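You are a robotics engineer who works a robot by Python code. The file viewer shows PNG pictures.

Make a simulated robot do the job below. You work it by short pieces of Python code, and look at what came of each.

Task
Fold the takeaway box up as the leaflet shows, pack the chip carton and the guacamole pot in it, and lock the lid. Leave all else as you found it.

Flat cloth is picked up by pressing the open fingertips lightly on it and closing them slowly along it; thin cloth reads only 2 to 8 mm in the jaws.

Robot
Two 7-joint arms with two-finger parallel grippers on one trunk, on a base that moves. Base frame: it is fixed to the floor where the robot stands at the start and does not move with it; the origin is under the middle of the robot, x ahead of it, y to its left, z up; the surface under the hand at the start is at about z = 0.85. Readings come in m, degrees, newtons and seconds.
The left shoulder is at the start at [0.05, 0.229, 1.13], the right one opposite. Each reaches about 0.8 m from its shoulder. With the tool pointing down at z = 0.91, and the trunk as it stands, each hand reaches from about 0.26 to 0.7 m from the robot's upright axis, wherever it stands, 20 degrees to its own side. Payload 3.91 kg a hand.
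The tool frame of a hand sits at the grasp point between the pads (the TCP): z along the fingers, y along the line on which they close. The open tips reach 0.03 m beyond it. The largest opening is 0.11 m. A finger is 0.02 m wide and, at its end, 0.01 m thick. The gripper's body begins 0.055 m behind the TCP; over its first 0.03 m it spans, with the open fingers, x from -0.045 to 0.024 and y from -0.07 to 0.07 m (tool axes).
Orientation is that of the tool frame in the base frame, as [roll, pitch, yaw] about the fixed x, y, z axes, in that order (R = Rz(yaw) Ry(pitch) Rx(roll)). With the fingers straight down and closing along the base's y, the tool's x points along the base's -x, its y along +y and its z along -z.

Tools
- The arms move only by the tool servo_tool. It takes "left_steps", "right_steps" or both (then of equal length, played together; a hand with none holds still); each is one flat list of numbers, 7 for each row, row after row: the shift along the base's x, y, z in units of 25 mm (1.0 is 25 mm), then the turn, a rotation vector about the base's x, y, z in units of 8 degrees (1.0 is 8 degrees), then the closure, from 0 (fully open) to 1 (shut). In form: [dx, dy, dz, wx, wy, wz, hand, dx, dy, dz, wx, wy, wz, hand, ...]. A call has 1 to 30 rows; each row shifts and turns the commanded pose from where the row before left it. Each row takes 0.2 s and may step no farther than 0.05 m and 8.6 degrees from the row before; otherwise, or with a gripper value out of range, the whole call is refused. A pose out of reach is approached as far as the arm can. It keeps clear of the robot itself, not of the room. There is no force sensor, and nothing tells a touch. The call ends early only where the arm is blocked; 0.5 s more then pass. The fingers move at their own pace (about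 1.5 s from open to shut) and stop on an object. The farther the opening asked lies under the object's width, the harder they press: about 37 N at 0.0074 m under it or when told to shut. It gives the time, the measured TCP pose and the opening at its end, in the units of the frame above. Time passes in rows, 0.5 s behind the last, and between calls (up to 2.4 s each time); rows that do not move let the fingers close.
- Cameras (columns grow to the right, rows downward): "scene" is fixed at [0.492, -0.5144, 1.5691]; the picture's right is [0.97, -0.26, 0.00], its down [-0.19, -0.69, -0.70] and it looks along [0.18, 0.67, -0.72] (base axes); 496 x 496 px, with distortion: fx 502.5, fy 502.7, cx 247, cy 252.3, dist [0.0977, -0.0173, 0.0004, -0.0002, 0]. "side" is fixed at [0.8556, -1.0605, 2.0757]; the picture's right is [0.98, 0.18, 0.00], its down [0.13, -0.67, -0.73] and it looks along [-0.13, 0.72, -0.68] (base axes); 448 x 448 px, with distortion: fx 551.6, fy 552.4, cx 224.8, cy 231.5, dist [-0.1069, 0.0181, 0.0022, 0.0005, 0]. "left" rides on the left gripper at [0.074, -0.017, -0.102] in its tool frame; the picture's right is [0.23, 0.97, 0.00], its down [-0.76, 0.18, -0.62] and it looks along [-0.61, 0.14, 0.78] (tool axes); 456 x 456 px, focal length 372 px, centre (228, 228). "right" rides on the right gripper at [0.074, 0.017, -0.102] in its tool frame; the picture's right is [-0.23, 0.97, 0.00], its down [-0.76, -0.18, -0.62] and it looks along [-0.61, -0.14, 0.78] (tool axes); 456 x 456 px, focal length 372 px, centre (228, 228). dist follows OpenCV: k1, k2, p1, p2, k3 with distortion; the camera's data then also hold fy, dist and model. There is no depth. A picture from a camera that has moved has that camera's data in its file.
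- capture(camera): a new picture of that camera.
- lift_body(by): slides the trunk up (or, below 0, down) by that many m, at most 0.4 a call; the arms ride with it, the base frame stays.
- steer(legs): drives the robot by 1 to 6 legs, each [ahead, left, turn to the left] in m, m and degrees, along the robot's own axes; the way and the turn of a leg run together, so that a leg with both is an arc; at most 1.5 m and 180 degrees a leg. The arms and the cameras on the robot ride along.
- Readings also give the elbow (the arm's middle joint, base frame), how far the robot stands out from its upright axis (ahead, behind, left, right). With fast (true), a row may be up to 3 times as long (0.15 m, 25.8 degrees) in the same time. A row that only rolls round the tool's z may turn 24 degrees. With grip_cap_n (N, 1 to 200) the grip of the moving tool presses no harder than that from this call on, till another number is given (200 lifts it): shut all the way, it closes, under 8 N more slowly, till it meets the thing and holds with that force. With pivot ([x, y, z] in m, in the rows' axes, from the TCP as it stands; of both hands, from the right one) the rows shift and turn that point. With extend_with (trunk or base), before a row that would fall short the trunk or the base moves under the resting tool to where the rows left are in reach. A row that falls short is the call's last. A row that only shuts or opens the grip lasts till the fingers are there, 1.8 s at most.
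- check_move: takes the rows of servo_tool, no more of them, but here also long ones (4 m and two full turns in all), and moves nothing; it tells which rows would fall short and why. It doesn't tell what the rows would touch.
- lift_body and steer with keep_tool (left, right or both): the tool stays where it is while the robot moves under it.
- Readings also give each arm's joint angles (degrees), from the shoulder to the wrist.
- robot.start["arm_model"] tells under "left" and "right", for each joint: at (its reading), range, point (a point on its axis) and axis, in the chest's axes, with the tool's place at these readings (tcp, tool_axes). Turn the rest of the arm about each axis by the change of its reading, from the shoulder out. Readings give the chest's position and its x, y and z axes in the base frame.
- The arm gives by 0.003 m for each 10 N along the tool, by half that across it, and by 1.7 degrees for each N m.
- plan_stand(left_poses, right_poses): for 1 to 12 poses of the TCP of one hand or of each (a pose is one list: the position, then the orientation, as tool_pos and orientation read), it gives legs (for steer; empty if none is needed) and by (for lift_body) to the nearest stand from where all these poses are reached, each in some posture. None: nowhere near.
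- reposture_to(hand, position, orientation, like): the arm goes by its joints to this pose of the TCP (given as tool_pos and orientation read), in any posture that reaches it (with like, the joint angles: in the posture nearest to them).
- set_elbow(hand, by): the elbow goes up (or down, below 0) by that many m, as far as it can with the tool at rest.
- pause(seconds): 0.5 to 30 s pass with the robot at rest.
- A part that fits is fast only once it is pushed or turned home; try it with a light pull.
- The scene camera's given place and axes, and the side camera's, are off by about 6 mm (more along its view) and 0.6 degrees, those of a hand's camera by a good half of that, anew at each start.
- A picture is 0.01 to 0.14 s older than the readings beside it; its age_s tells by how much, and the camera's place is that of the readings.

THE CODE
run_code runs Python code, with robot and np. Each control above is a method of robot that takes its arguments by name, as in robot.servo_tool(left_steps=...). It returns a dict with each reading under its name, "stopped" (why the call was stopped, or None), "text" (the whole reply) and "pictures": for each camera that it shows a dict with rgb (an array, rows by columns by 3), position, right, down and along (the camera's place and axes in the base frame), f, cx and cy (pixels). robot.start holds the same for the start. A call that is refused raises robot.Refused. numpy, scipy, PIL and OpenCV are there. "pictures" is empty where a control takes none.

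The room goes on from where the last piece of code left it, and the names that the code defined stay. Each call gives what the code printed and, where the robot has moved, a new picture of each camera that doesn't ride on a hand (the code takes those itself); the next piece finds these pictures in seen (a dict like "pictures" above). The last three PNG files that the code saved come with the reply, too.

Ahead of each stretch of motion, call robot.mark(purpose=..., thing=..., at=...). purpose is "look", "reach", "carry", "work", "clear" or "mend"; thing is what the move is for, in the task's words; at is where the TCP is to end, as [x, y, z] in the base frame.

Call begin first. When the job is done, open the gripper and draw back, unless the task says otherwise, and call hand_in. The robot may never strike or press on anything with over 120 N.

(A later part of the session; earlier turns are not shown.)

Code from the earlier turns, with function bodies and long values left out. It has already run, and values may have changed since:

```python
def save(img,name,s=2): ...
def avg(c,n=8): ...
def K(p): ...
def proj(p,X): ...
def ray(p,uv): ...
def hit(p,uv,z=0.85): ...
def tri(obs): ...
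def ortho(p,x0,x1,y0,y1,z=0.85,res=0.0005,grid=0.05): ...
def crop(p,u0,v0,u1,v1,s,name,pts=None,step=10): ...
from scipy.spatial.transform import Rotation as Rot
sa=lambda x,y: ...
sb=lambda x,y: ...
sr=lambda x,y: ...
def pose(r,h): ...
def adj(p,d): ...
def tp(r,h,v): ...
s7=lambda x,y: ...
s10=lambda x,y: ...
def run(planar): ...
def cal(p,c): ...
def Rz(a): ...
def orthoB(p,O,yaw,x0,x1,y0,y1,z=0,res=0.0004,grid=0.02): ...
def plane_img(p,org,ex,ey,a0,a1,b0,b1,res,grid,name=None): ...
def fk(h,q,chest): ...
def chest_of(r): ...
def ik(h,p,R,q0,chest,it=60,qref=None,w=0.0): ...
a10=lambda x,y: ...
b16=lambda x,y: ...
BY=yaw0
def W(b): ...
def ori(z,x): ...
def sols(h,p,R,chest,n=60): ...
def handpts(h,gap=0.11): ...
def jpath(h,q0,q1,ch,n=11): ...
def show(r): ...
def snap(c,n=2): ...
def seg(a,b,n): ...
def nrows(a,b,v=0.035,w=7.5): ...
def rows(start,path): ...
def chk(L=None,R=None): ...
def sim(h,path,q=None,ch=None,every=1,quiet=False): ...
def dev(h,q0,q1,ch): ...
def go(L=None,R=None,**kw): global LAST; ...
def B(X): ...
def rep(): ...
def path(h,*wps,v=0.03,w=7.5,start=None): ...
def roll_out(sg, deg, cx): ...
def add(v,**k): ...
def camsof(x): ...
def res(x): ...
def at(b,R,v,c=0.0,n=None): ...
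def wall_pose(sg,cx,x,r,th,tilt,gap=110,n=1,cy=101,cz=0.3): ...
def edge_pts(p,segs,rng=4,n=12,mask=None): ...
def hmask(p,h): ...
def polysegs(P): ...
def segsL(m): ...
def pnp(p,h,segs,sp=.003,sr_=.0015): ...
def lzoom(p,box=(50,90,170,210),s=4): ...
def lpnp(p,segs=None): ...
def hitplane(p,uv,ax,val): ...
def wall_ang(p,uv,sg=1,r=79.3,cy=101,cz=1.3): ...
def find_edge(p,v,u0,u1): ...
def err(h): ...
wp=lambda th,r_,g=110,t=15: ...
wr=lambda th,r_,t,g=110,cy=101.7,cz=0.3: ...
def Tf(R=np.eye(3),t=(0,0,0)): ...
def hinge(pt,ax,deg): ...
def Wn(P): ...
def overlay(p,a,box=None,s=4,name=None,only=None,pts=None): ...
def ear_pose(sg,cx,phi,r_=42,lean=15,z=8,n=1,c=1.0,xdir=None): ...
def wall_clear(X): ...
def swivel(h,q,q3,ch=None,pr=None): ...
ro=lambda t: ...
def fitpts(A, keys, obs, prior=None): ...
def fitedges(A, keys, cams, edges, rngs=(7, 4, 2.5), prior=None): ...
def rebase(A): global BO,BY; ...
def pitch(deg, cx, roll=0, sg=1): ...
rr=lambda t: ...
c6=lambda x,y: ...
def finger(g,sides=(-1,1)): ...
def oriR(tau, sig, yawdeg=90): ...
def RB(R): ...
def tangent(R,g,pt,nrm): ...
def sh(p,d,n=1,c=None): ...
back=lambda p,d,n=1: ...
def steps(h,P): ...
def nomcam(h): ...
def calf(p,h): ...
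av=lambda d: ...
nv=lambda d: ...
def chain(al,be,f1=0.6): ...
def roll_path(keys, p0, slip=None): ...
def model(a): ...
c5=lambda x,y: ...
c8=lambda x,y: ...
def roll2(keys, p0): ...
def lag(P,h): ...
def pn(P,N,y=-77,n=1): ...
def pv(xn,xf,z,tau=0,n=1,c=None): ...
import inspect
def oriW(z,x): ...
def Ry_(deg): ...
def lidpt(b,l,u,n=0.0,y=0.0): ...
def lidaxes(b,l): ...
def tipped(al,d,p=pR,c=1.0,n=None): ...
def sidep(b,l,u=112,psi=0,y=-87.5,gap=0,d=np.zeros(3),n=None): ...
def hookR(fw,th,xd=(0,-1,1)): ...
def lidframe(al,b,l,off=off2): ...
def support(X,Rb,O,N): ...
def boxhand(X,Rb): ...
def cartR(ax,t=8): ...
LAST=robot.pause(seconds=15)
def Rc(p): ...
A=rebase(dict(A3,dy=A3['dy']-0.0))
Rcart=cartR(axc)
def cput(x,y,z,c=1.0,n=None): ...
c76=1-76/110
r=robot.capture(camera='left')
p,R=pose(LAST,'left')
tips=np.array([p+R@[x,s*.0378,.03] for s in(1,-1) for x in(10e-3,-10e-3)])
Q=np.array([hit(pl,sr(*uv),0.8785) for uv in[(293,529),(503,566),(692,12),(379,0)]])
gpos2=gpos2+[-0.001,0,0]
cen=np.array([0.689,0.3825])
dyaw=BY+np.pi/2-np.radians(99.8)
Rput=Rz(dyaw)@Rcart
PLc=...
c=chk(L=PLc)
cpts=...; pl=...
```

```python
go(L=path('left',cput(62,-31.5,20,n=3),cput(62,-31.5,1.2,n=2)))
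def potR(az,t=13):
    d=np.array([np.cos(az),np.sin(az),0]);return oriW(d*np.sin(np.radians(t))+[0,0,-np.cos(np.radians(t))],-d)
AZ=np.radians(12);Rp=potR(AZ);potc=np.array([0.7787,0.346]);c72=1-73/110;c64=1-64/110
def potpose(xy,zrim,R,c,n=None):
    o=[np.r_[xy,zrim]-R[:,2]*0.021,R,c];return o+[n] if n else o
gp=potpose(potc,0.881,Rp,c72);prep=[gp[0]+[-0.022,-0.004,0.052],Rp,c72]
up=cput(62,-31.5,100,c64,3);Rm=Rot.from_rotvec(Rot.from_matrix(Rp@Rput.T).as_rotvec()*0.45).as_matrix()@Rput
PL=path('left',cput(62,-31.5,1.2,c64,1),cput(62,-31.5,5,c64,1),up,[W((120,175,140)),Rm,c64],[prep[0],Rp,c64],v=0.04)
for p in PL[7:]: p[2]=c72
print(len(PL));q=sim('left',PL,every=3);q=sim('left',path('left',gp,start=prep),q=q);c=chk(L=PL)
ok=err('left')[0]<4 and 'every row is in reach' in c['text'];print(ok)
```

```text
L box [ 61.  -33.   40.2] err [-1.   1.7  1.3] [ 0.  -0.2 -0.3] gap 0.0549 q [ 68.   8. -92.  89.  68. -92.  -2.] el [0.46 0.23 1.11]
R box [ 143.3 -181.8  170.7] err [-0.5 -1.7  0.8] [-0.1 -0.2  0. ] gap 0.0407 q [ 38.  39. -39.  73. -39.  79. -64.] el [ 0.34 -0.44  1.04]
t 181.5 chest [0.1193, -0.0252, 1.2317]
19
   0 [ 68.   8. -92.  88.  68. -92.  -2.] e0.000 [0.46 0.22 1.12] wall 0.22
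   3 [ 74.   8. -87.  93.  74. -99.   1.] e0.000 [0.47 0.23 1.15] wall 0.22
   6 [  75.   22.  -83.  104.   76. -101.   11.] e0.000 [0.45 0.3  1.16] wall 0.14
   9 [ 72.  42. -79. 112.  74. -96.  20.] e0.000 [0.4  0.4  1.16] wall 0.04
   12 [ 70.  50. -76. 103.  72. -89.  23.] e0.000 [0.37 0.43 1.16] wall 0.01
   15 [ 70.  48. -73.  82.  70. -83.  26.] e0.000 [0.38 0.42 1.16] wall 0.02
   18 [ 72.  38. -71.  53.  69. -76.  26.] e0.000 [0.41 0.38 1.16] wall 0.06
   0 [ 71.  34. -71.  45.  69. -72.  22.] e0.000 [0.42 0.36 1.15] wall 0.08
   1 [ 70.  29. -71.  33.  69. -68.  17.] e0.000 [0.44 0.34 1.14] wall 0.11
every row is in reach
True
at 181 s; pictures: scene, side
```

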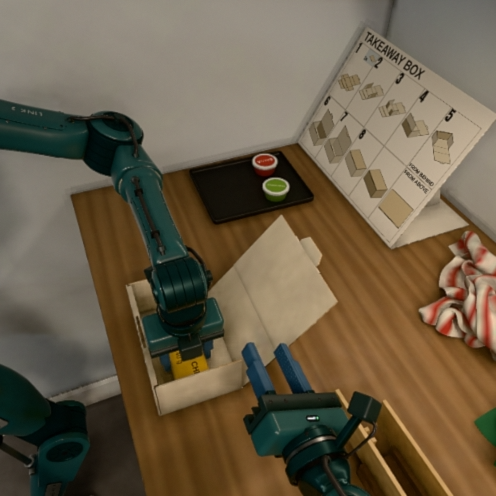

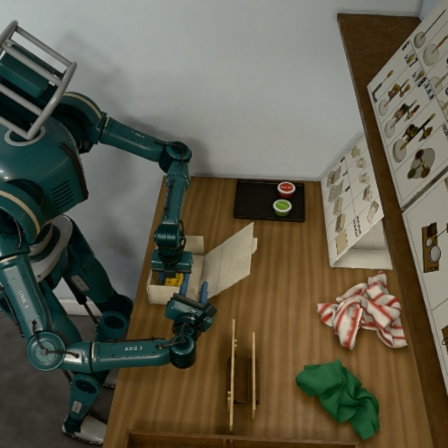

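```python
def lid_clear(p,gap,a,extra=None):
    X=np.vstack([finger(gap),[(x,y,z) for x in(-45,0,24) for y in(-70,-35,0,35,70) for z in(-55,-85)]]+([extra] if extra is not None else []))@RB(p[1]).T+B(p[0])
    M=model(a);d=[]
    for n in('l','b','t','wL','wR','f'):
        Q=M[n];Q=Q if n!='t' else Q[[0,1,3,4]]
        S=np.array([Q[0]+(Q[1]-Q[0])*s+(Q[3]-Q[0])*t for s in np.linspace(0,1,30) for t in np.linspace(0,1,30)])
        from scipy.spatial import cKDTree
        d.append(cKDTree(S).query(X)[0].min())
    return np.round(d)
Rv=lambda yawdeg,t=0:potR(np.radians(yawdeg),t)
w1=[W((172,140,156)),Rv(-42,0),c72];w2=[W((275,262,132)),Rv(-8,3),c72]
PL=path('left',cput(62,-31.5,1.2,c64,1),cput(62,-31.5,5,c64,1),cput(64,-28,100,c64,3),w1,w2,prep,v=0.04)
for p in PL[5:]: p[2]=c72
print(len(PL));q=sim('left',PL,every=2)
for p in PL[4::2]: print(B(p[0]).round(),lid_clear(p,73,A))
c=chk(L=PL)
```

```text
19
   0 [ 68.   8. -92.  88.  68. -92.  -2.] e0.000 [0.46 0.22 1.12] wall 0.22
   2 [ 71.   8. -90.  92.  71. -96.  -0.] e0.000 [0.46 0.23 1.13] wall 0.21
   4 [  76.    9.  -85.   95.   77. -102.    1.] e0.000 [0.47 0.23 1.16] wall 0.21
   6 [  76.   20.  -82.   98.   77. -101.    7.] e0.000 [0.46 0.29 1.16] wall 0.15
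   8 [ 75.  30. -78.  99.  78. -99.  11.] e0.000 [0.44 0.34 1.16] wall 0.10
   10 [ 75.  38. -75.  96.  78. -96.  14.] e0.000 [0.42 0.38 1.17] wall 0.06
   12 [ 74.  41. -74.  88.  77. -93.  16.] e0.000 [0.41 0.39 1.17] wall 0.04
   14 [ 73.  42. -73.  77.  76. -90.  18.] e0.000 [0.4  0.4  1.17] wall 0.04
   16 [ 73.  41. -72.  66.  73. -85.  21.] e0.000 [0.41 0.39 1.17] wall 0.04
   18 [ 72.  38. -72.  53.  69. -75.  26.] e0.000 [0.41 0.38 1.16] wall 0.06
[ 64. -31. 138.] [ 92.  90. 151. 125.  71.  35.]
[100.  26. 144.] [ 69.  69. 108.  66. 116.  66.]
[136.  83. 150.] [ 49.  61.  89.  49. 162. 101.]
[172. 140. 156.] [ 64.  76. 120.  47. 209. 142.]
[213. 189. 146.] [ 56.  74. 113.  81. 254. 192.]
[254. 238. 137.] [ 69. 116. 123. 138. 313. 247.]
[297. 282. 122.] [113. 169. 173. 193. 356. 299.]
[341. 322. 102.] [151. 213. 210. 243. 402. 353.]
every row is in reach
at 181 s; pictures: scene, side
```

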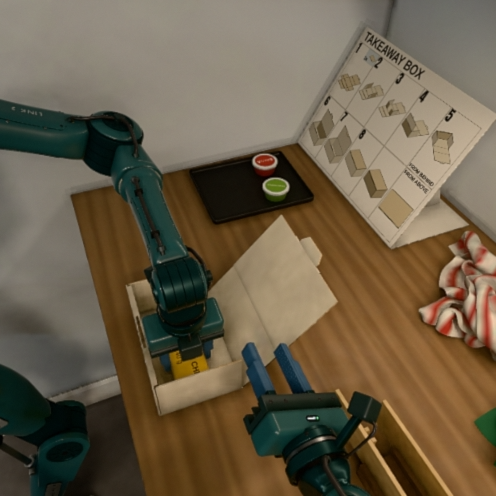

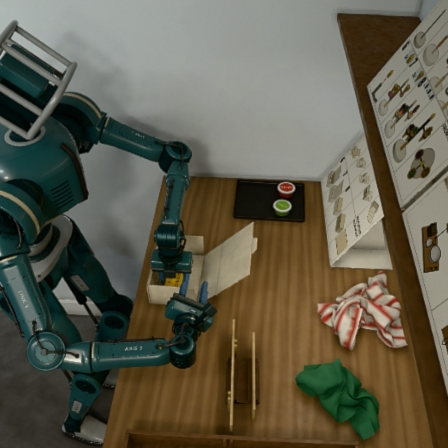

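```python
w1=[W((190,140,156)),Rv(-42,0),c72];w2=[W((292,258,132)),Rv(-8,3),c72]
PL=path('left',cput(62,-31.5,1.2,c64,1),cput(62,-31.5,5,c64,1),cput(64,-28,100,c64,3),w1,w2,prep,v=0.04)
for i,p in enumerate(PL): p[2]=c64 if i<5 else c72
print(min(lid_clear(p,73,A)[:3].min() for p in PL[4:]))
robot.mark(purpose='reach',thing='guacamole pot',at=list(gp[0]))
go(L=PL,grip_cap_n=200)
pl=calf(avg('left',3),'left');ps=cal(avg('scene',6),'scene');pd=cal(avg('side',6),'side')
circ=lambda c,r,z:np.array([[c[0]+r*np.cos(t),c[1]+r*np.sin(t),z] for t in np.arange(16)*np.pi/8])
overlay(pl,None,None,2,'a.png',pts=circ(potc,0.0295,0.884));overlay(ps,A,(110,200,350,430),4,'b.png',pts=cpts-[0,0,0.0916])
```

```text
39.0
L box [341.2 324.5 101.6] err [ 0.4  2.3 -0.7] [-0.1 -0.1  0.1] gap 0.073 q [ 72.  39. -72.  53.  70. -75.  26.] el [0.41 0.38 1.16]
R box [ 143.8 -182.   170.4] err [ 0.  -1.9  0.5] [-0.1 -0.2  0.1] gap 0.0407 q [ 38.  39. -39.  73. -39.  79. -64.] el [ 0.33 -0.44  1.04]
t 186.0 chest [0.1199, -0.0254, 1.2314]
at 186 s; pictures: scene, side, a.png, b.png
```

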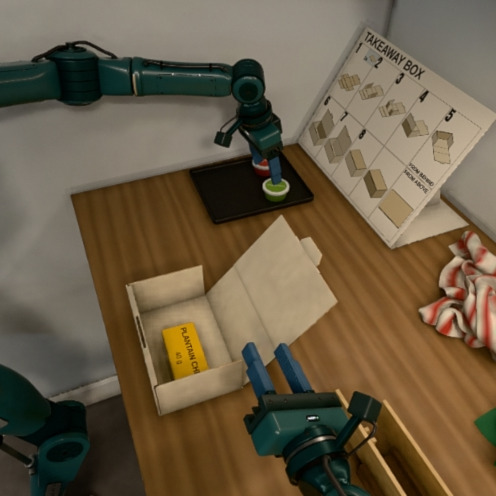

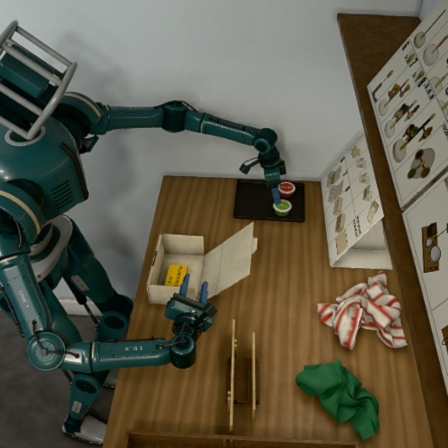

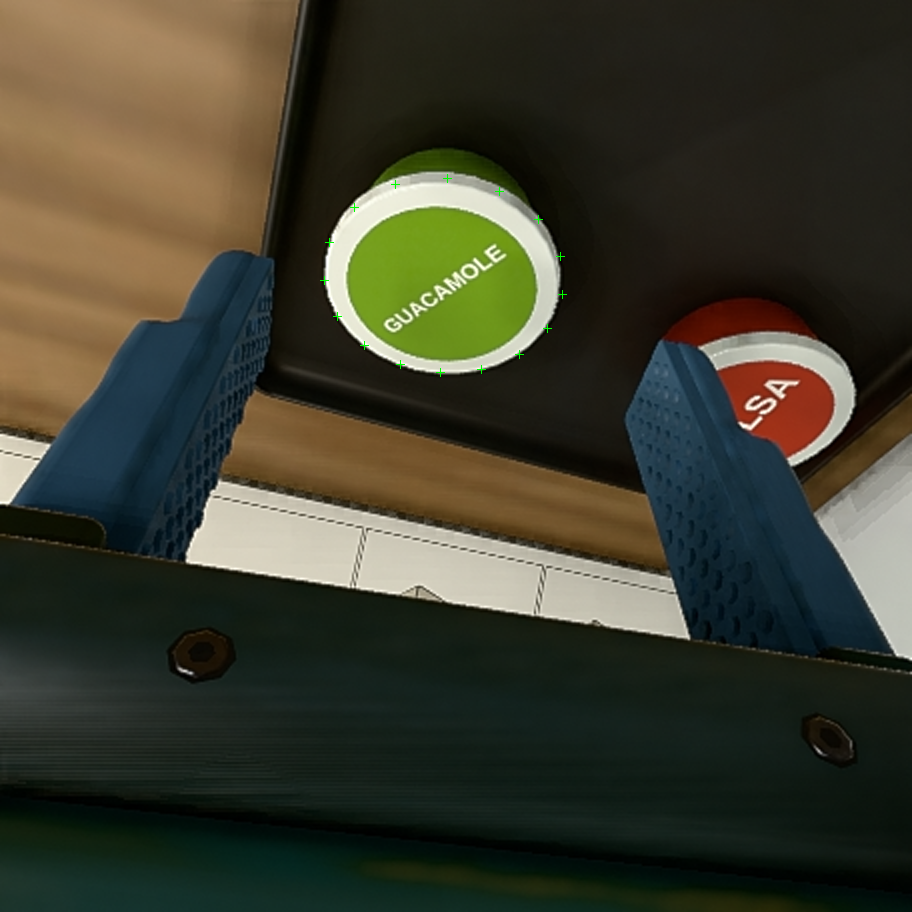

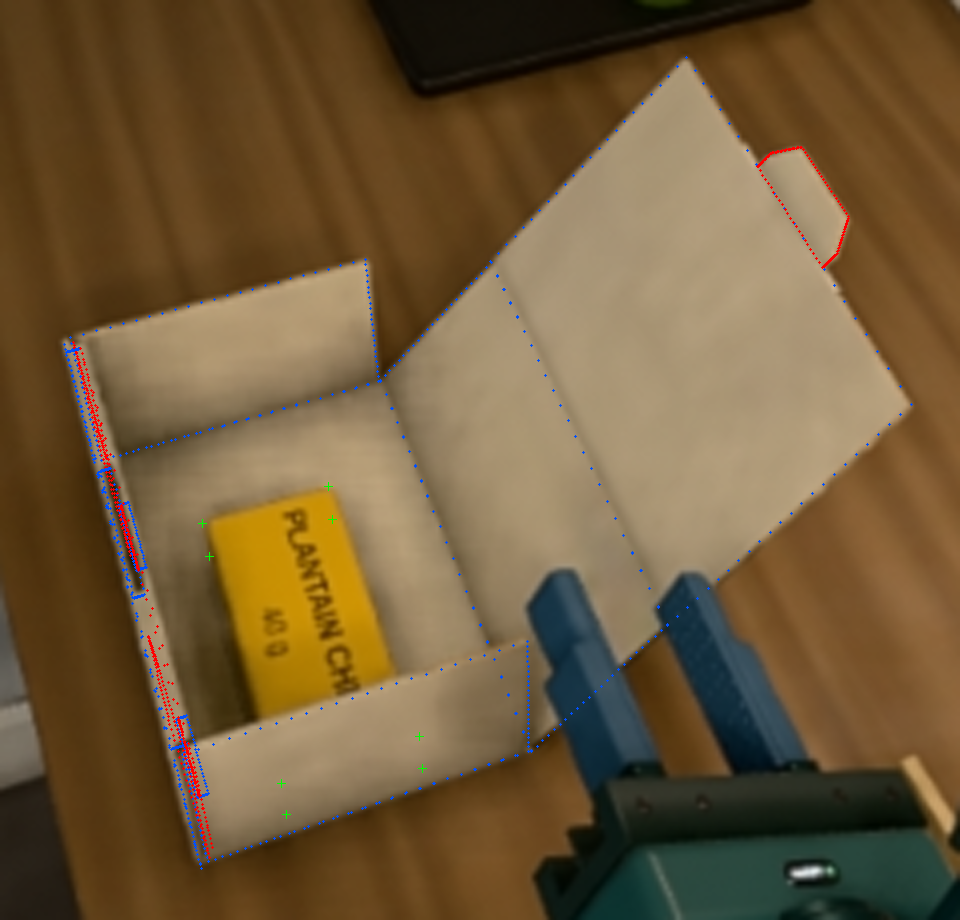

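```python
gp=potpose(potc+[0,-0.0015],0.8815,Rp,c72)
go(L=path('left',gp+[3]))
if err('left')[0]<4 and LAST['left_finger_gap']>0.068:
    go(L=[[gp[0],Rp,1.0]],grip_cap_n=10)
pl=calf(avg('left',2),'left');overlay(pl,None,None,2,'a.png',pts=circ(potc,0.0295,0.884))
ps=cal(avg('scene',6),'scene');crop(ps,230,130,330,220,8,'b.png')
```

```text
L box [363.6 321.8  49.3] err [ 0.6 -0.7 -1.5] [ 0.  -0.2 -0.2] gap 0.073 q [ 70.  29. -72.  34.  70. -68.  17.] el [0.44 0.34 1.14]
R box [ 143.6 -181.8  170.4] err [-0.2 -1.7  0.5] [-0.1 -0.2  0.1] gap 0.0407 q [ 38.  39. -39.  73. -39.  79. -64.] el [ 0.33 -0.44  1.04]
t 187.1 chest [0.1197, -0.0253, 1.2314]
L box [363.7 321.7  49.2] err [ 0.6 -0.8 -1.6] [ 0.1 -0.2 -0.2] gap 0.0583 q [ 70.  29. -72.  34.  70. -68.  17.] el [0.43 0.34 1.14]
R box [ 143.7 -181.8  170.3] err [-0.1 -1.7  0.4] [-0.1 -0.2  0.1] gap 0.0407 q [ 38.  39. -39.  73. -39.  79. -64.] el [ 0.33 -0.44  1.04]
t 188.5 chest [0.1198, -0.0254, 1.2314]
at 189 s; pictures: scene, side, a.png, b.png
```

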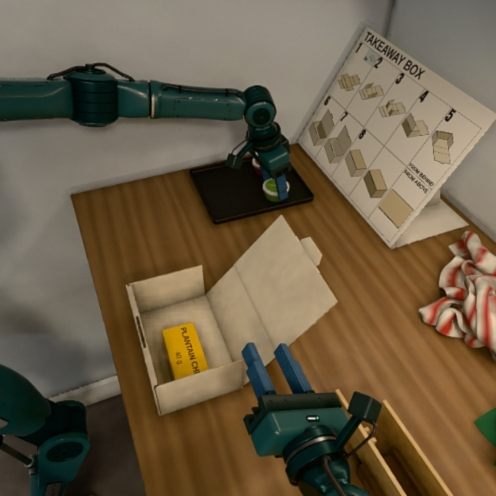

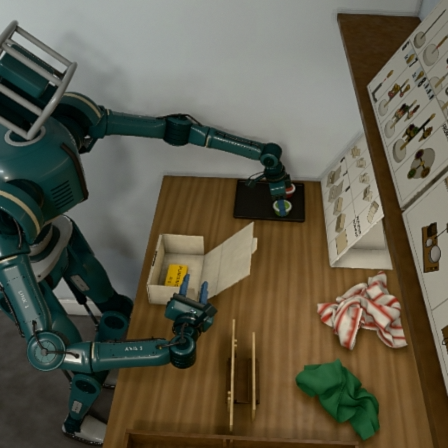

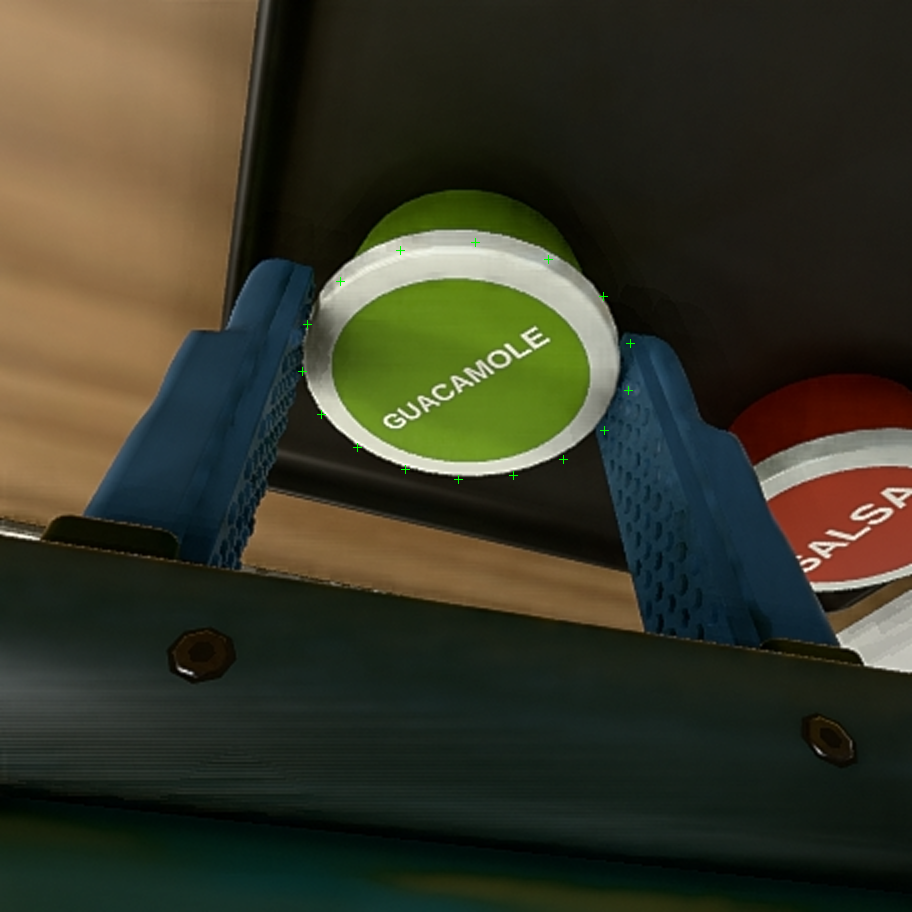

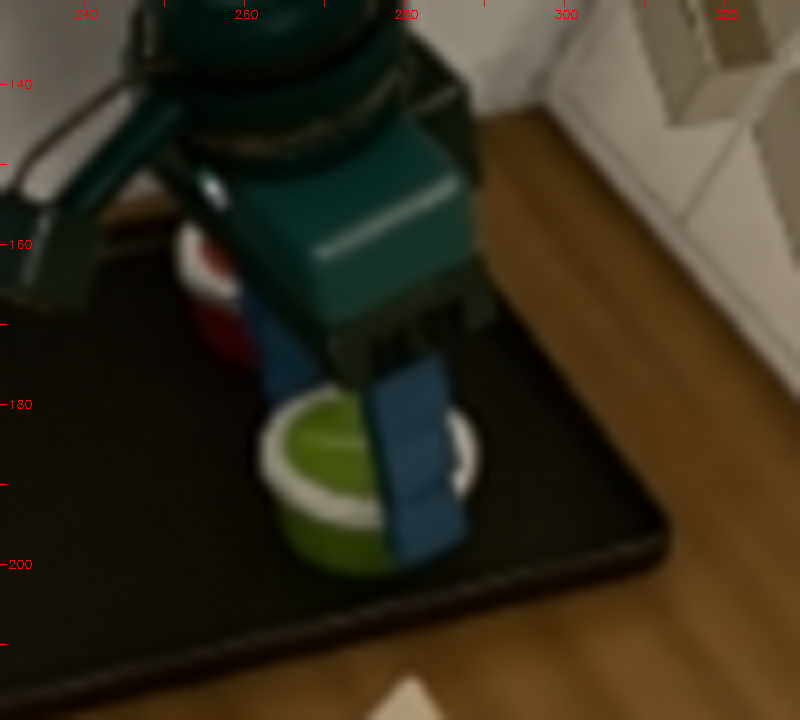

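```python
relp=gp[0]-np.r_[potc+[0,-0.0015],0.855]
def pput(x,y,z,yaw,c=1.0,n=None):
    Q=Rz(np.radians(yaw)-AZ);o=[W((x,y,z))+Q@relp,Q@Rp,c];return o+[n] if n else o
yb=np.degrees(BY)-90;b0=B(np.r_[potc,0.855]);print(b0.round())
pex=np.array([Rp.T@(np.r_[0.029*np.cos(t),0.029*np.sin(t),z]-relp)*1000 for t in np.arange(12)*np.pi/6 for z in(0,0.03)])
PLp=path('left',pput(b0[0]-5,b0[1]-4,32,12,n=2),pput(318,235,85,-10),pput(205,125,122,-42),pput(88,66,100,yb),v=0.04)
print(len(PLp));q=sim('left',PLp,every=2)
for p in PLp[2::2]: print(B(p[0]).round(),lid_clear(p,58,A,pex))
q=sim('left',path('left',pput(85,66,1.4,yb),start=PLp[-1]),q=q,every=3);c=chk(L=PLp)
```

```text
[368. 325.   4.]
16
   0 [ 71.  31. -72.  39.  69. -70.  19.] e0.000 [0.43 0.35 1.15] wall 0.09
   2 [ 72.  36. -72.  53.  69. -75.  21.] e0.000 [0.42 0.37 1.16] wall 0.07
   4 [ 73.  38. -72.  68.  71. -79.  18.] e0.000 [0.42 0.38 1.16] wall 0.06
   6 [ 73.  41. -72.  82.  73. -82.  16.] e0.000 [0.41 0.39 1.17] wall 0.04
   8 [ 73.  41. -72.  93.  75. -84.  13.] e0.000 [0.41 0.39 1.17] wall 0.04
   10 [ 73.  41. -73. 100.  77. -85.   8.] e0.000 [0.41 0.39 1.17] wall 0.04
   12 [ 72.  41. -74. 106.  78. -84.  -0.] e0.000 [0.41 0.39 1.16] wall 0.04
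   14 [ 71.  40. -75. 111.  79. -84.  -8.] e0.000 [0.41 0.39 1.15] wall 0.05
   15 [ 71.  39. -76. 114.  79. -84. -12.] e0.000 [0.41 0.38 1.15] wall 0.05
[343. 292.  97.] [124. 189. 185. 221. 376. 336.]
[313. 236. 132.] [ 77. 154. 129. 179. 326. 290.]
[269. 193. 147.] [ 47. 102.  94. 134. 285. 240.]
[224. 150. 162.] [ 18.  64. 100.  85. 235. 201.]
[183. 119. 165.] [ 24.  59.  98.  47. 199. 161.]
[145. 100. 158.] [ 45.  53. 106.  31. 174. 120.]
[107.  80. 151.] [ 68.  67. 120.  23. 152.  81.]
   0 [ 68.  39. -78. 113.  77. -82. -13.] e0.000 [0.41 0.38 1.14] wall 0.05
   3 [ 61.  38. -83. 108.  69. -74. -16.] e0.000 [0.4  0.38 1.11] wall 0.06
every row is in reach
at 189 s; pictures: scene, side
```

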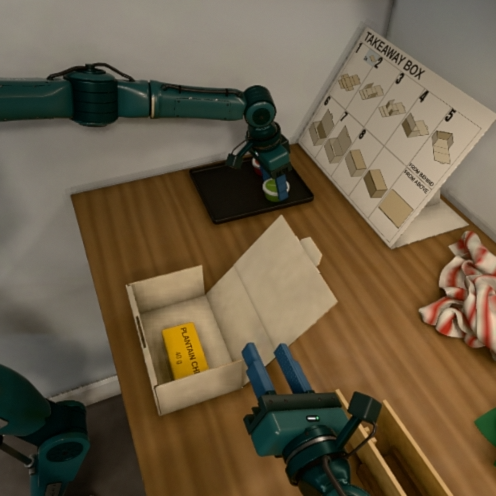

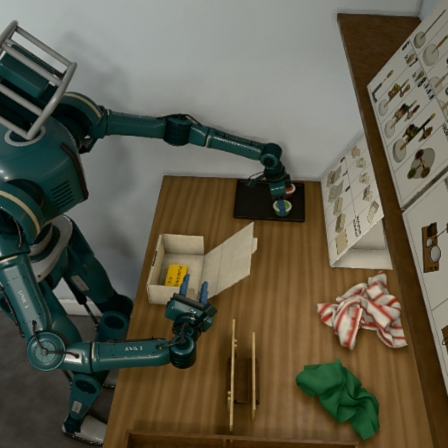

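```python
PLp=path('left',pput(b0[0]-5,b0[1]-4,32,12,n=2),pput(318,235,90,-10),pput(203,128,133,-42),pput(100,72,104,yb+6),pput(85,65.5,86,yb,n=2),v=0.04)
print(np.min([lid_clear(p,58,A,pex) for p in PLp[2:]],0))
robot.mark(purpose='carry',thing='guacamole pot',at=list(pput(85,65.5,1.4,yb)[0]))
go(L=PLp)
pl=calf(avg('left',3),'left');ps=cal(avg('scene',6),'scene')
cp=W((85,65.5,86));overlay(pl,A,None,2,'a.png',pts=circ(cp,0.0293,cp[2]+0.029));overlay(ps,A,(110,200,350,430),4,'b.png',pts=np.vstack([circ(cp,0.0293,cp[2]+0.029)]))
```

```text
[ 24.  59.  96.  12. 140.  54.]
L box [ 86.   71.8 132. ] err [ 1.   1.6 -1. ] [-0.2 -0.1  0.2] gap 0.0583 q [ 70.  40. -78. 114.  78. -82. -12.] el [0.41 0.39 1.15]
R box [ 143.7 -181.9  170.3] err [-0.1 -1.8  0.4] [-0.1 -0.2  0.1] gap 0.0407 q [ 38.  39. -39.  73. -39.  79. -64.] el [ 0.33 -0.44  1.05]
t 192.9 chest [0.1191, -0.0262, 1.2317]
at 193 s; pictures: scene, side, a.png, b.png
```

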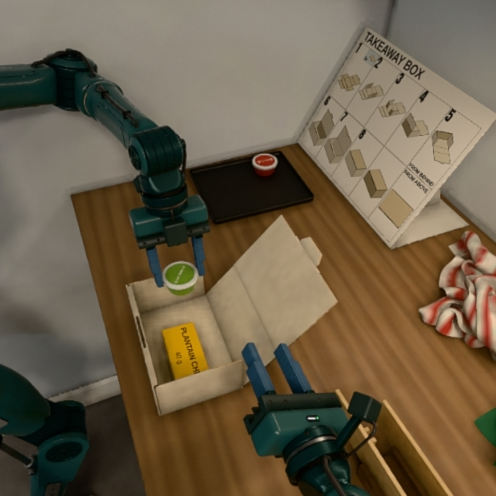

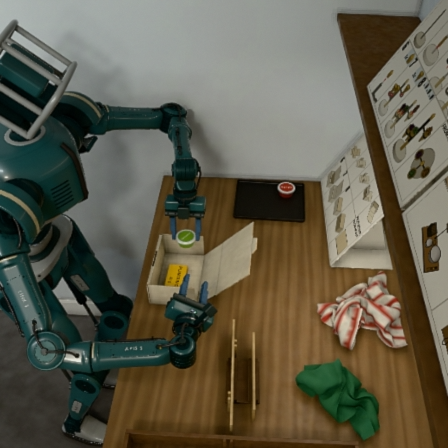

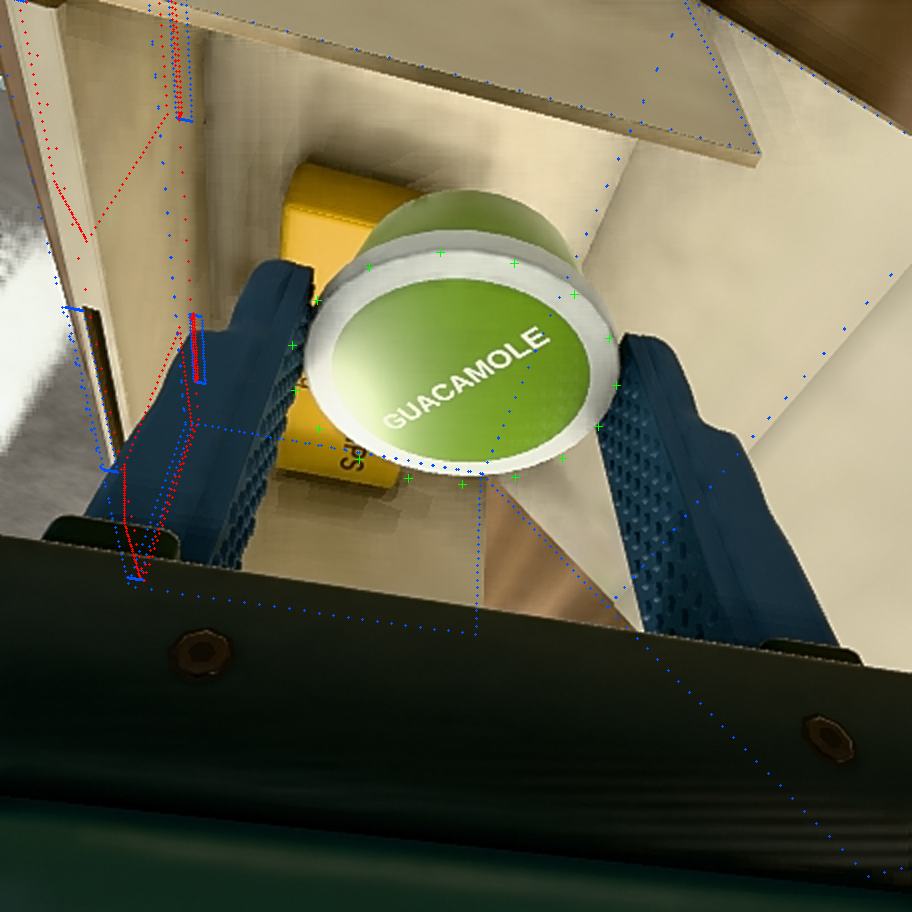

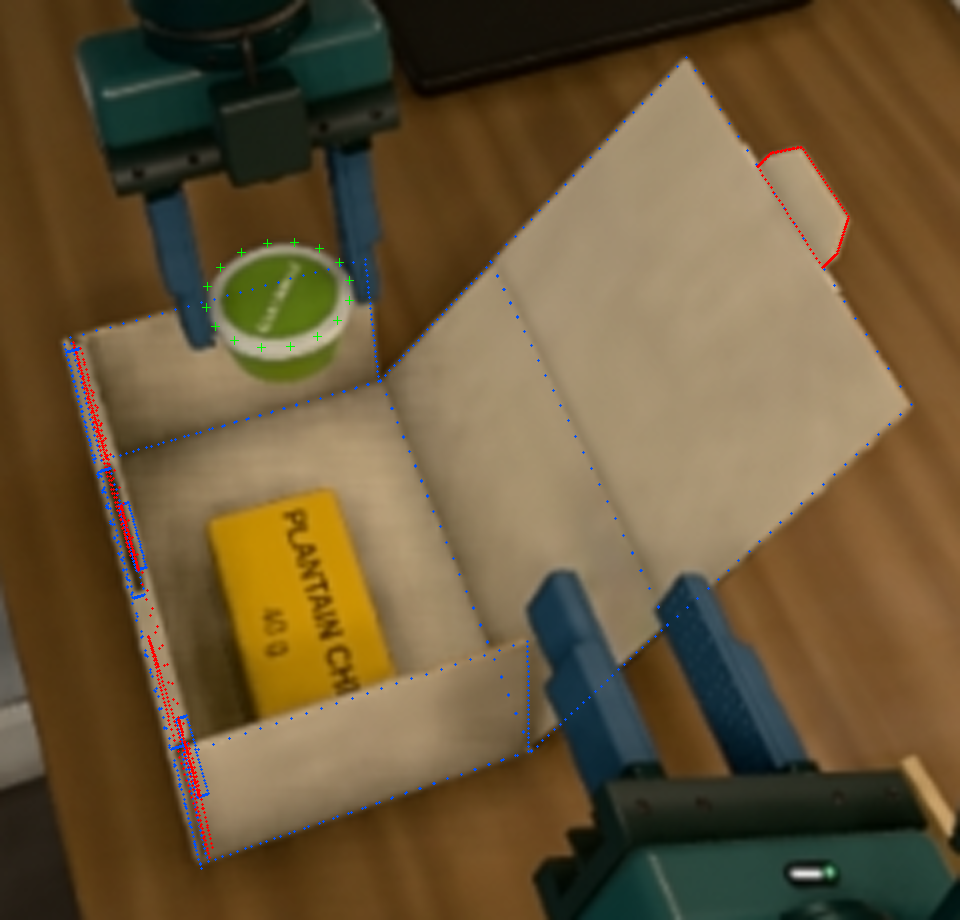

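```python
go(L=path('left',pput(85,64.5,18,yb,n=3),pput(85,64.5,2.0,yb,n=2)))
pl=calf(avg('left',3),'left');ps=cal(avg('scene',6),'scene');pr=calf(avg('right',3),'right')
cp=W((85,64.5,2.4));overlay(pl,A,None,2,'a.png',pts=circ(cp,0.0293,cp[2]+0.029));overlay(ps,A,(110,200,350,430),4,'b.png',pts=np.vstack([circ(cp,0.0293,cp[2]+0.029)]));overlay(pr,A,None,2,'c.png')
```

```text
L box [85.9 70.3 49. ] err [0.9 1.1 0. ] [-0.2 -0.1  0.2] gap 0.0583 q [ 63.  38. -84. 108.  70. -73. -15.] el [0.4  0.38 1.12]
R box [ 143.7 -181.8  170.5] err [-0.1 -1.7  0.6] [-0.1 -0.2  0.1] gap 0.0407 q [ 38.  39. -39.  73. -39.  79. -64.] el [ 0.33 -0.44  1.04]
t 194.3 chest [0.1187, -0.0257, 1.2314]
at 194 s; pictures: scene, side, a.png, b.png, c.png
```

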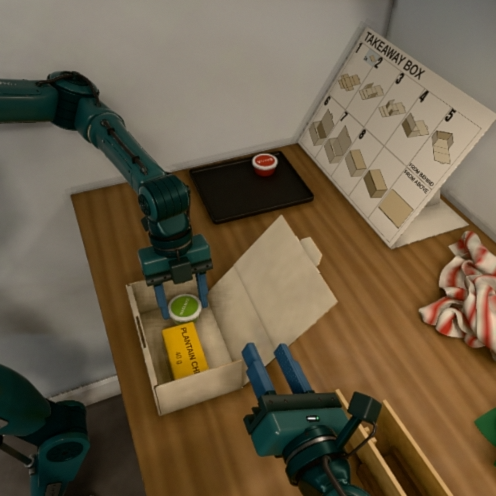

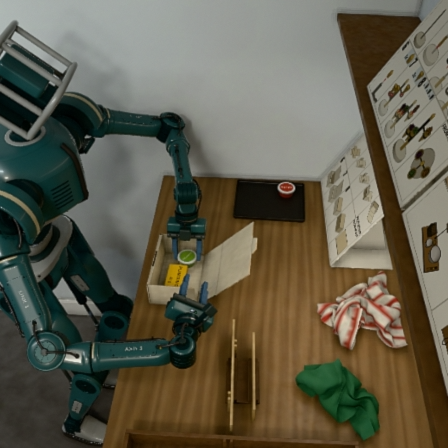

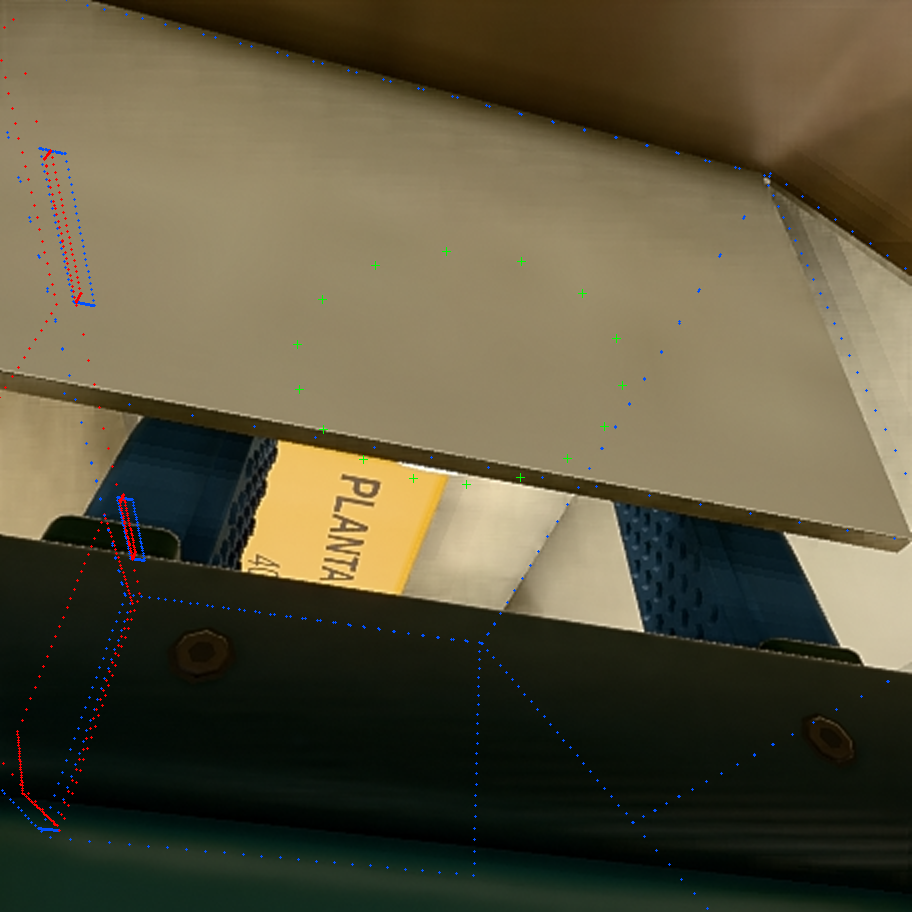

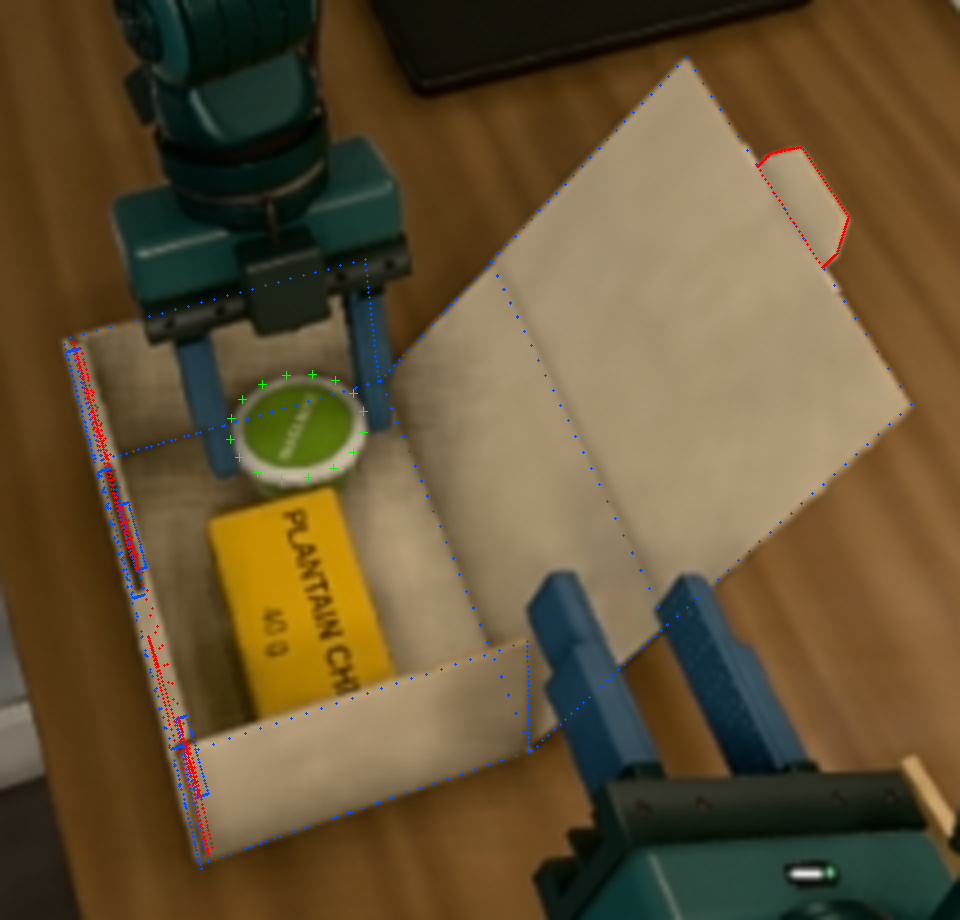

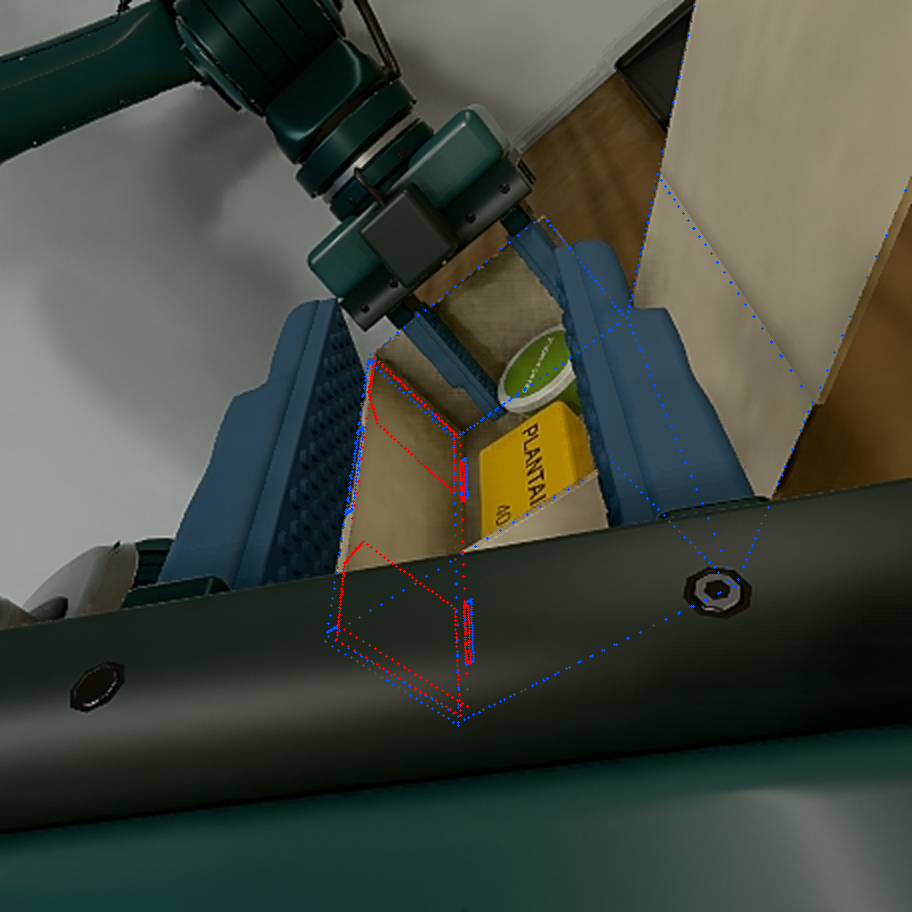

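```python
pd=cal(avg('side',6),'side')
crop(pd,215,305,275,445,7,'a.png')
overlay(pd,A,(130,200,290,340),6,'b.png')
```

```text
at 194 s; pictures: a.png, b.png
```

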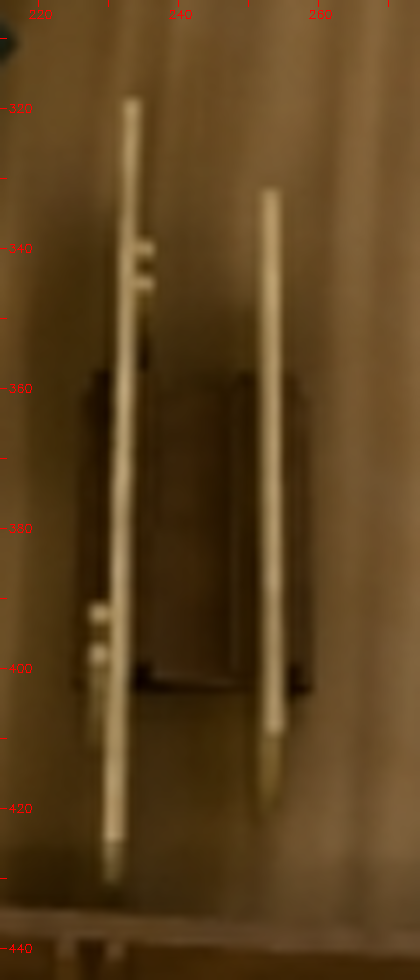

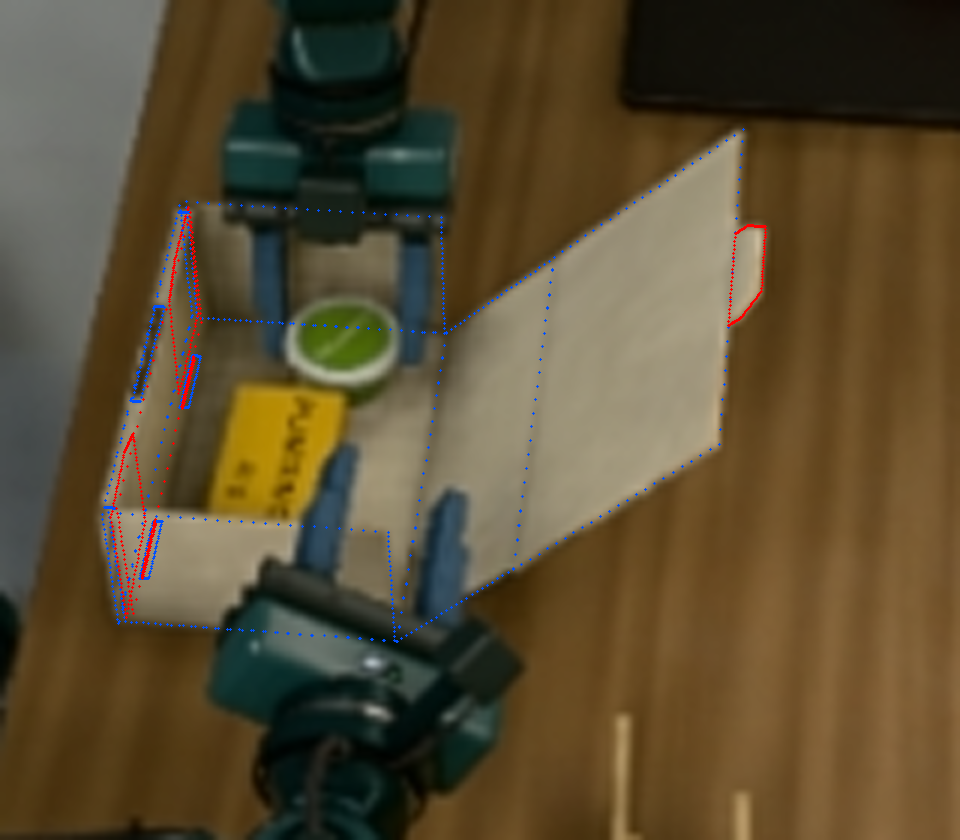

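```python
s1=tri([(ps,(337,389.3)),(pd,(233.5,319))]);s2=tri([(ps,(384.3,400.3)),(pd,(253.3,332))]);print(s1,s2)
e1=hit(pd,(231,424),s1[0][2]);e2=hit(pd,(253.8,409),s2[0][2]);print(e1.round(3),e2.round(3))
ST=np.vstack([np.linspace(a,b,40)-[0,0,dz] for a,b in((s1[0],e1),(s2[0],e2)) for dz in(0,.02,.04)])
from scipy.spatial import cKDTree
def handmodel(h,gap):
    P=list(finger(gap))+[(x,y,z) for x in(-24,0,24) for y in np.linspace(-70,70,9) for z in(-55,-80,-105)]+[(x,y,z) for x in(-45,-35) for y in(-22,0,22) for z in(-55,-75,-95)]
    P+=[(50*np.cos(t),50*np.sin(t),z) for t in np.arange(12)*np.pi/6 for z in np.arange(-110,-245,-15)]
    cy=17 if h=='right' else -17
    P+=[(74+a,cy+b,-102+c) for a in(-15,25) for b in(-18,18) for c in(-25,12)]
    return np.array(P,float)
def st_clear(p,gap): return round(cKDTree(ST).query(handmodel('right',gap)/1000@p[1].T+p[0])[0].min()*1000)
UP=117
def pinch(b,l,gap=0,phit=None,yawf=0,psi=0,y=-87.5,nn=0,u=UP,n=None,d=np.zeros(3)):
    f=np.radians(b+l if phit is None else phit);U=np.array([np.cos(f),0,np.sin(f)])
    z=np.cos(np.radians(psi))*np.array([0,1,0])-np.sin(np.radians(psi))*U
    R=Rz(np.radians(-yawf))@ori(z,U);return at(lidpt(b,l,u,nn,y)+d,R,(0,0,30),1-gap/110,n)
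g=41
PRa=path('right',pinch(46.4,-0.8,g,58,24,8,y=-122,nn=6),pinch(46.4,-0.8,g,58,24,8,y=-87,nn=6,n=2))
PRb=path('right',pinch(52,0,g,59,16,5,nn=15,n=2),pinch(56,1,g,61,5,1,nn=17,n=2),pinch(60,2,14,62,0,0,nn=5,n=2),pinch(62,2.5,0,n=1),start=PRa[-1])
steps('right',PRa+PRb);q=sim('right',PRa+PRb,every=2);print([st_clear(p,g) for p in PRa+PRb]);print([lid_clear(p,g,A)[0] for p in PRa]);c=chk(R=PRa+PRb)
```

```text
(array([ 0.70904748, -0.17661824,  0.91848418]), [array([-0., -0.]), array([-0.,  0.])]) (array([ 0.76638998, -0.20842172,  0.91874069]), [array([-0., -0.]), array([-0.,  0.])])
[ 0.756 -0.469  0.918] [ 0.801 -0.423  0.919]
[ 172. -173.  165.] tip [ 175. -143.  164.] 29 5.2 40.3
[ 200. -165.  161.] tip [ 205. -136.  159.] 29 5.2 40.5
[ 227. -158.  156.] tip [ 235. -129.  153.] 29 5.2 40.8
[ 255. -150.  151.] tip [ 265. -122.  148.] 29 5.2 41.0
[ 255. -133.  151.] tip [ 265. -104.  148.] 18 0.0 41.0
[ 255. -115.  151.] tip [265. -87. 148.] 18 0.0 41.0
[ 245. -116.  160.] tip [254. -87. 157.] 13 3.5 41.0
[ 235. -117.  169.] tip [242. -87. 166.] 13 3.5 41.0
[ 230. -117.  172.] tip [234. -87. 171.] 7 4.9 41.0
[ 224. -117.  176.] tip [227. -87. 176.] 7 4.9 41.0
[ 224. -117.  177.] tip [225. -87. 176.] 1 2.4 27.5
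[ 223. -117.  177.] tip [223. -87. 177.] 1 2.4 14.0
[ 220. -117.  178.] tip [220. -87. 178.] 3 2.5 0.0
   0 [ 40.  36. -40.  70. -41.  74. -62.] e0.000 [ 0.34 -0.43  1.04] wall 0.85
   2 [ 44.  32. -43.  64. -46.  64. -58.] e0.000 [ 0.37 -0.41  1.05] wall 0.83
   4 [ 46.  28. -45.  62. -49.  57. -56.] e0.000 [ 0.38 -0.39  1.05] wall 0.82
   6 [ 46.  27. -45.  64. -49.  58. -56.] e0.000 [ 0.38 -0.38  1.05] wall 0.81
   8 [ 48.  26. -44.  60. -46.  68. -60.] e0.000 [ 0.39 -0.38  1.05] wall 0.81
   10 [ 50.  23. -44.  53. -44.  78. -64.] e0.000 [ 0.4  -0.37  1.06] wall 0.80
   12 [ 51.  23. -44.  51. -44.  81. -68.] e0.000 [ 0.4  -0.36  1.06] wall 0.79
[55, 42, 38, 39, 41, 41, 47, 53, 56, 58, 60, 61, 64]
[np.float64(68.0), np.float64(47.0), np.float64(32.0), np.float64(25.0), np.float64(15.0), np.float64(8.0)]
every row is in reach
at 194 s; pictures: scene, side
```

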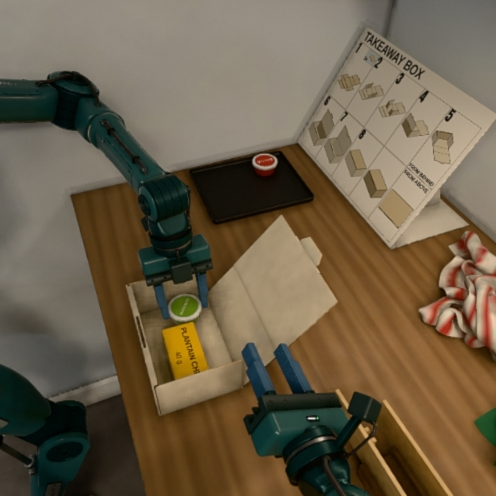

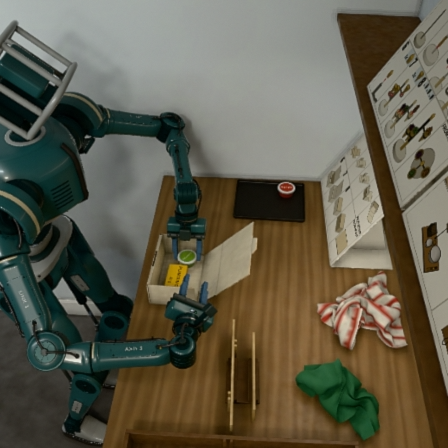

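```python
g=40
PRa=path('right',pinch(46.4,-0.8,g,58,15,8,y=-120,nn=6),pinch(46.4,-0.8,g,58,15,8,y=-87,nn=6,n=2))
PRb=path('right',pinch(51,0,g,59,9,4,nn=15,n=2),pinch(56,1,g,60,0,0,nn=18,n=2),start=PRa[-1])
q=sim('right',PRa+PRb,every=3);print([st_clear(p,g) for p in PRa+PRb]);print([lid_clear(p,g,A)[0] for p in PRa]);c=chk(R=PRa+PRb)
if 'every row is in reach' in c['text'] and min(st_clear(p,g) for p in PRa+PRb)>25:
    robot.mark(purpose='reach',thing='lid of the takeaway box',at=list(PRb[-1][0]))
    go(R=PRa+PRb,grip_cap_n=200)
    pr=calf(avg('right',3),'right');ps=cal(avg('scene',6),'scene');pd=cal(avg('side',6),'side')
    A4=fitedges(dict(A,b=56,l=1),['dx','dy','yaw','b','l'],[ps,pd],[('l',2,3),('l',1,2),('b',1,2),('wR',0,1),('wL',2,3),('wR',3,0)],rngs=(5,2.5))
    overlay(pr,A4,None,2,'a.png');overlay(ps,A4,(110,180,370,430),4,'b.png')
```

```text
0 [ 41.  36. -41.  68. -41.  77. -63.] e0.000 [ 0.35 -0.43  1.05] wall 0.85
   3 [ 50.  27. -44.  52. -46.  74. -62.] e0.000 [ 0.39 -0.38  1.06] wall 0.81
   6 [ 52.  22. -46.  49. -49.  69. -60.] e0.000 [ 0.41 -0.36  1.06] wall 0.79
   9 [ 52.  22. -45.  50. -45.  77. -63.] e0.000 [ 0.41 -0.36  1.06] wall 0.79
   10 [ 52.  21. -44.  48. -44.  82. -64.] e0.000 [ 0.41 -0.36  1.06] wall 0.79
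[57, 44, 40, 44, 34, 37, 40, 48, 54, 56, 58]
[np.float64(73.0), np.float64(54.0), np.float64(38.0), np.float64(27.0), np.float64(24.0), np.float64(12.0), np.float64(8.0)]
every row is in reach
L box [85.9 70.4 48.9] err [ 0.9  1.2 -0.1] [-0.2 -0.1  0.2] gap 0.0583 q [ 63.  39. -84. 108.  70. -73. -15.] el [0.4  0.38 1.12]
R box [ 226.2 -120.9  177.2] err [ 0.2 -3.4  0.9] [ 0.   0.  -0.1] gap 0.0407 q [ 52.  22. -44.  49. -44.  82. -64.] el [ 0.41 -0.36  1.06]
t 196.9 chest [0.1188, -0.0258, 1.2314]
{'dx': -4.98, 'dy': 0.16, 'yaw': 0.2, 'b': 53.25, 'l': 3.16} 143 med 0.32
at 197 s; pictures: scene, side, a.png, b.png
```

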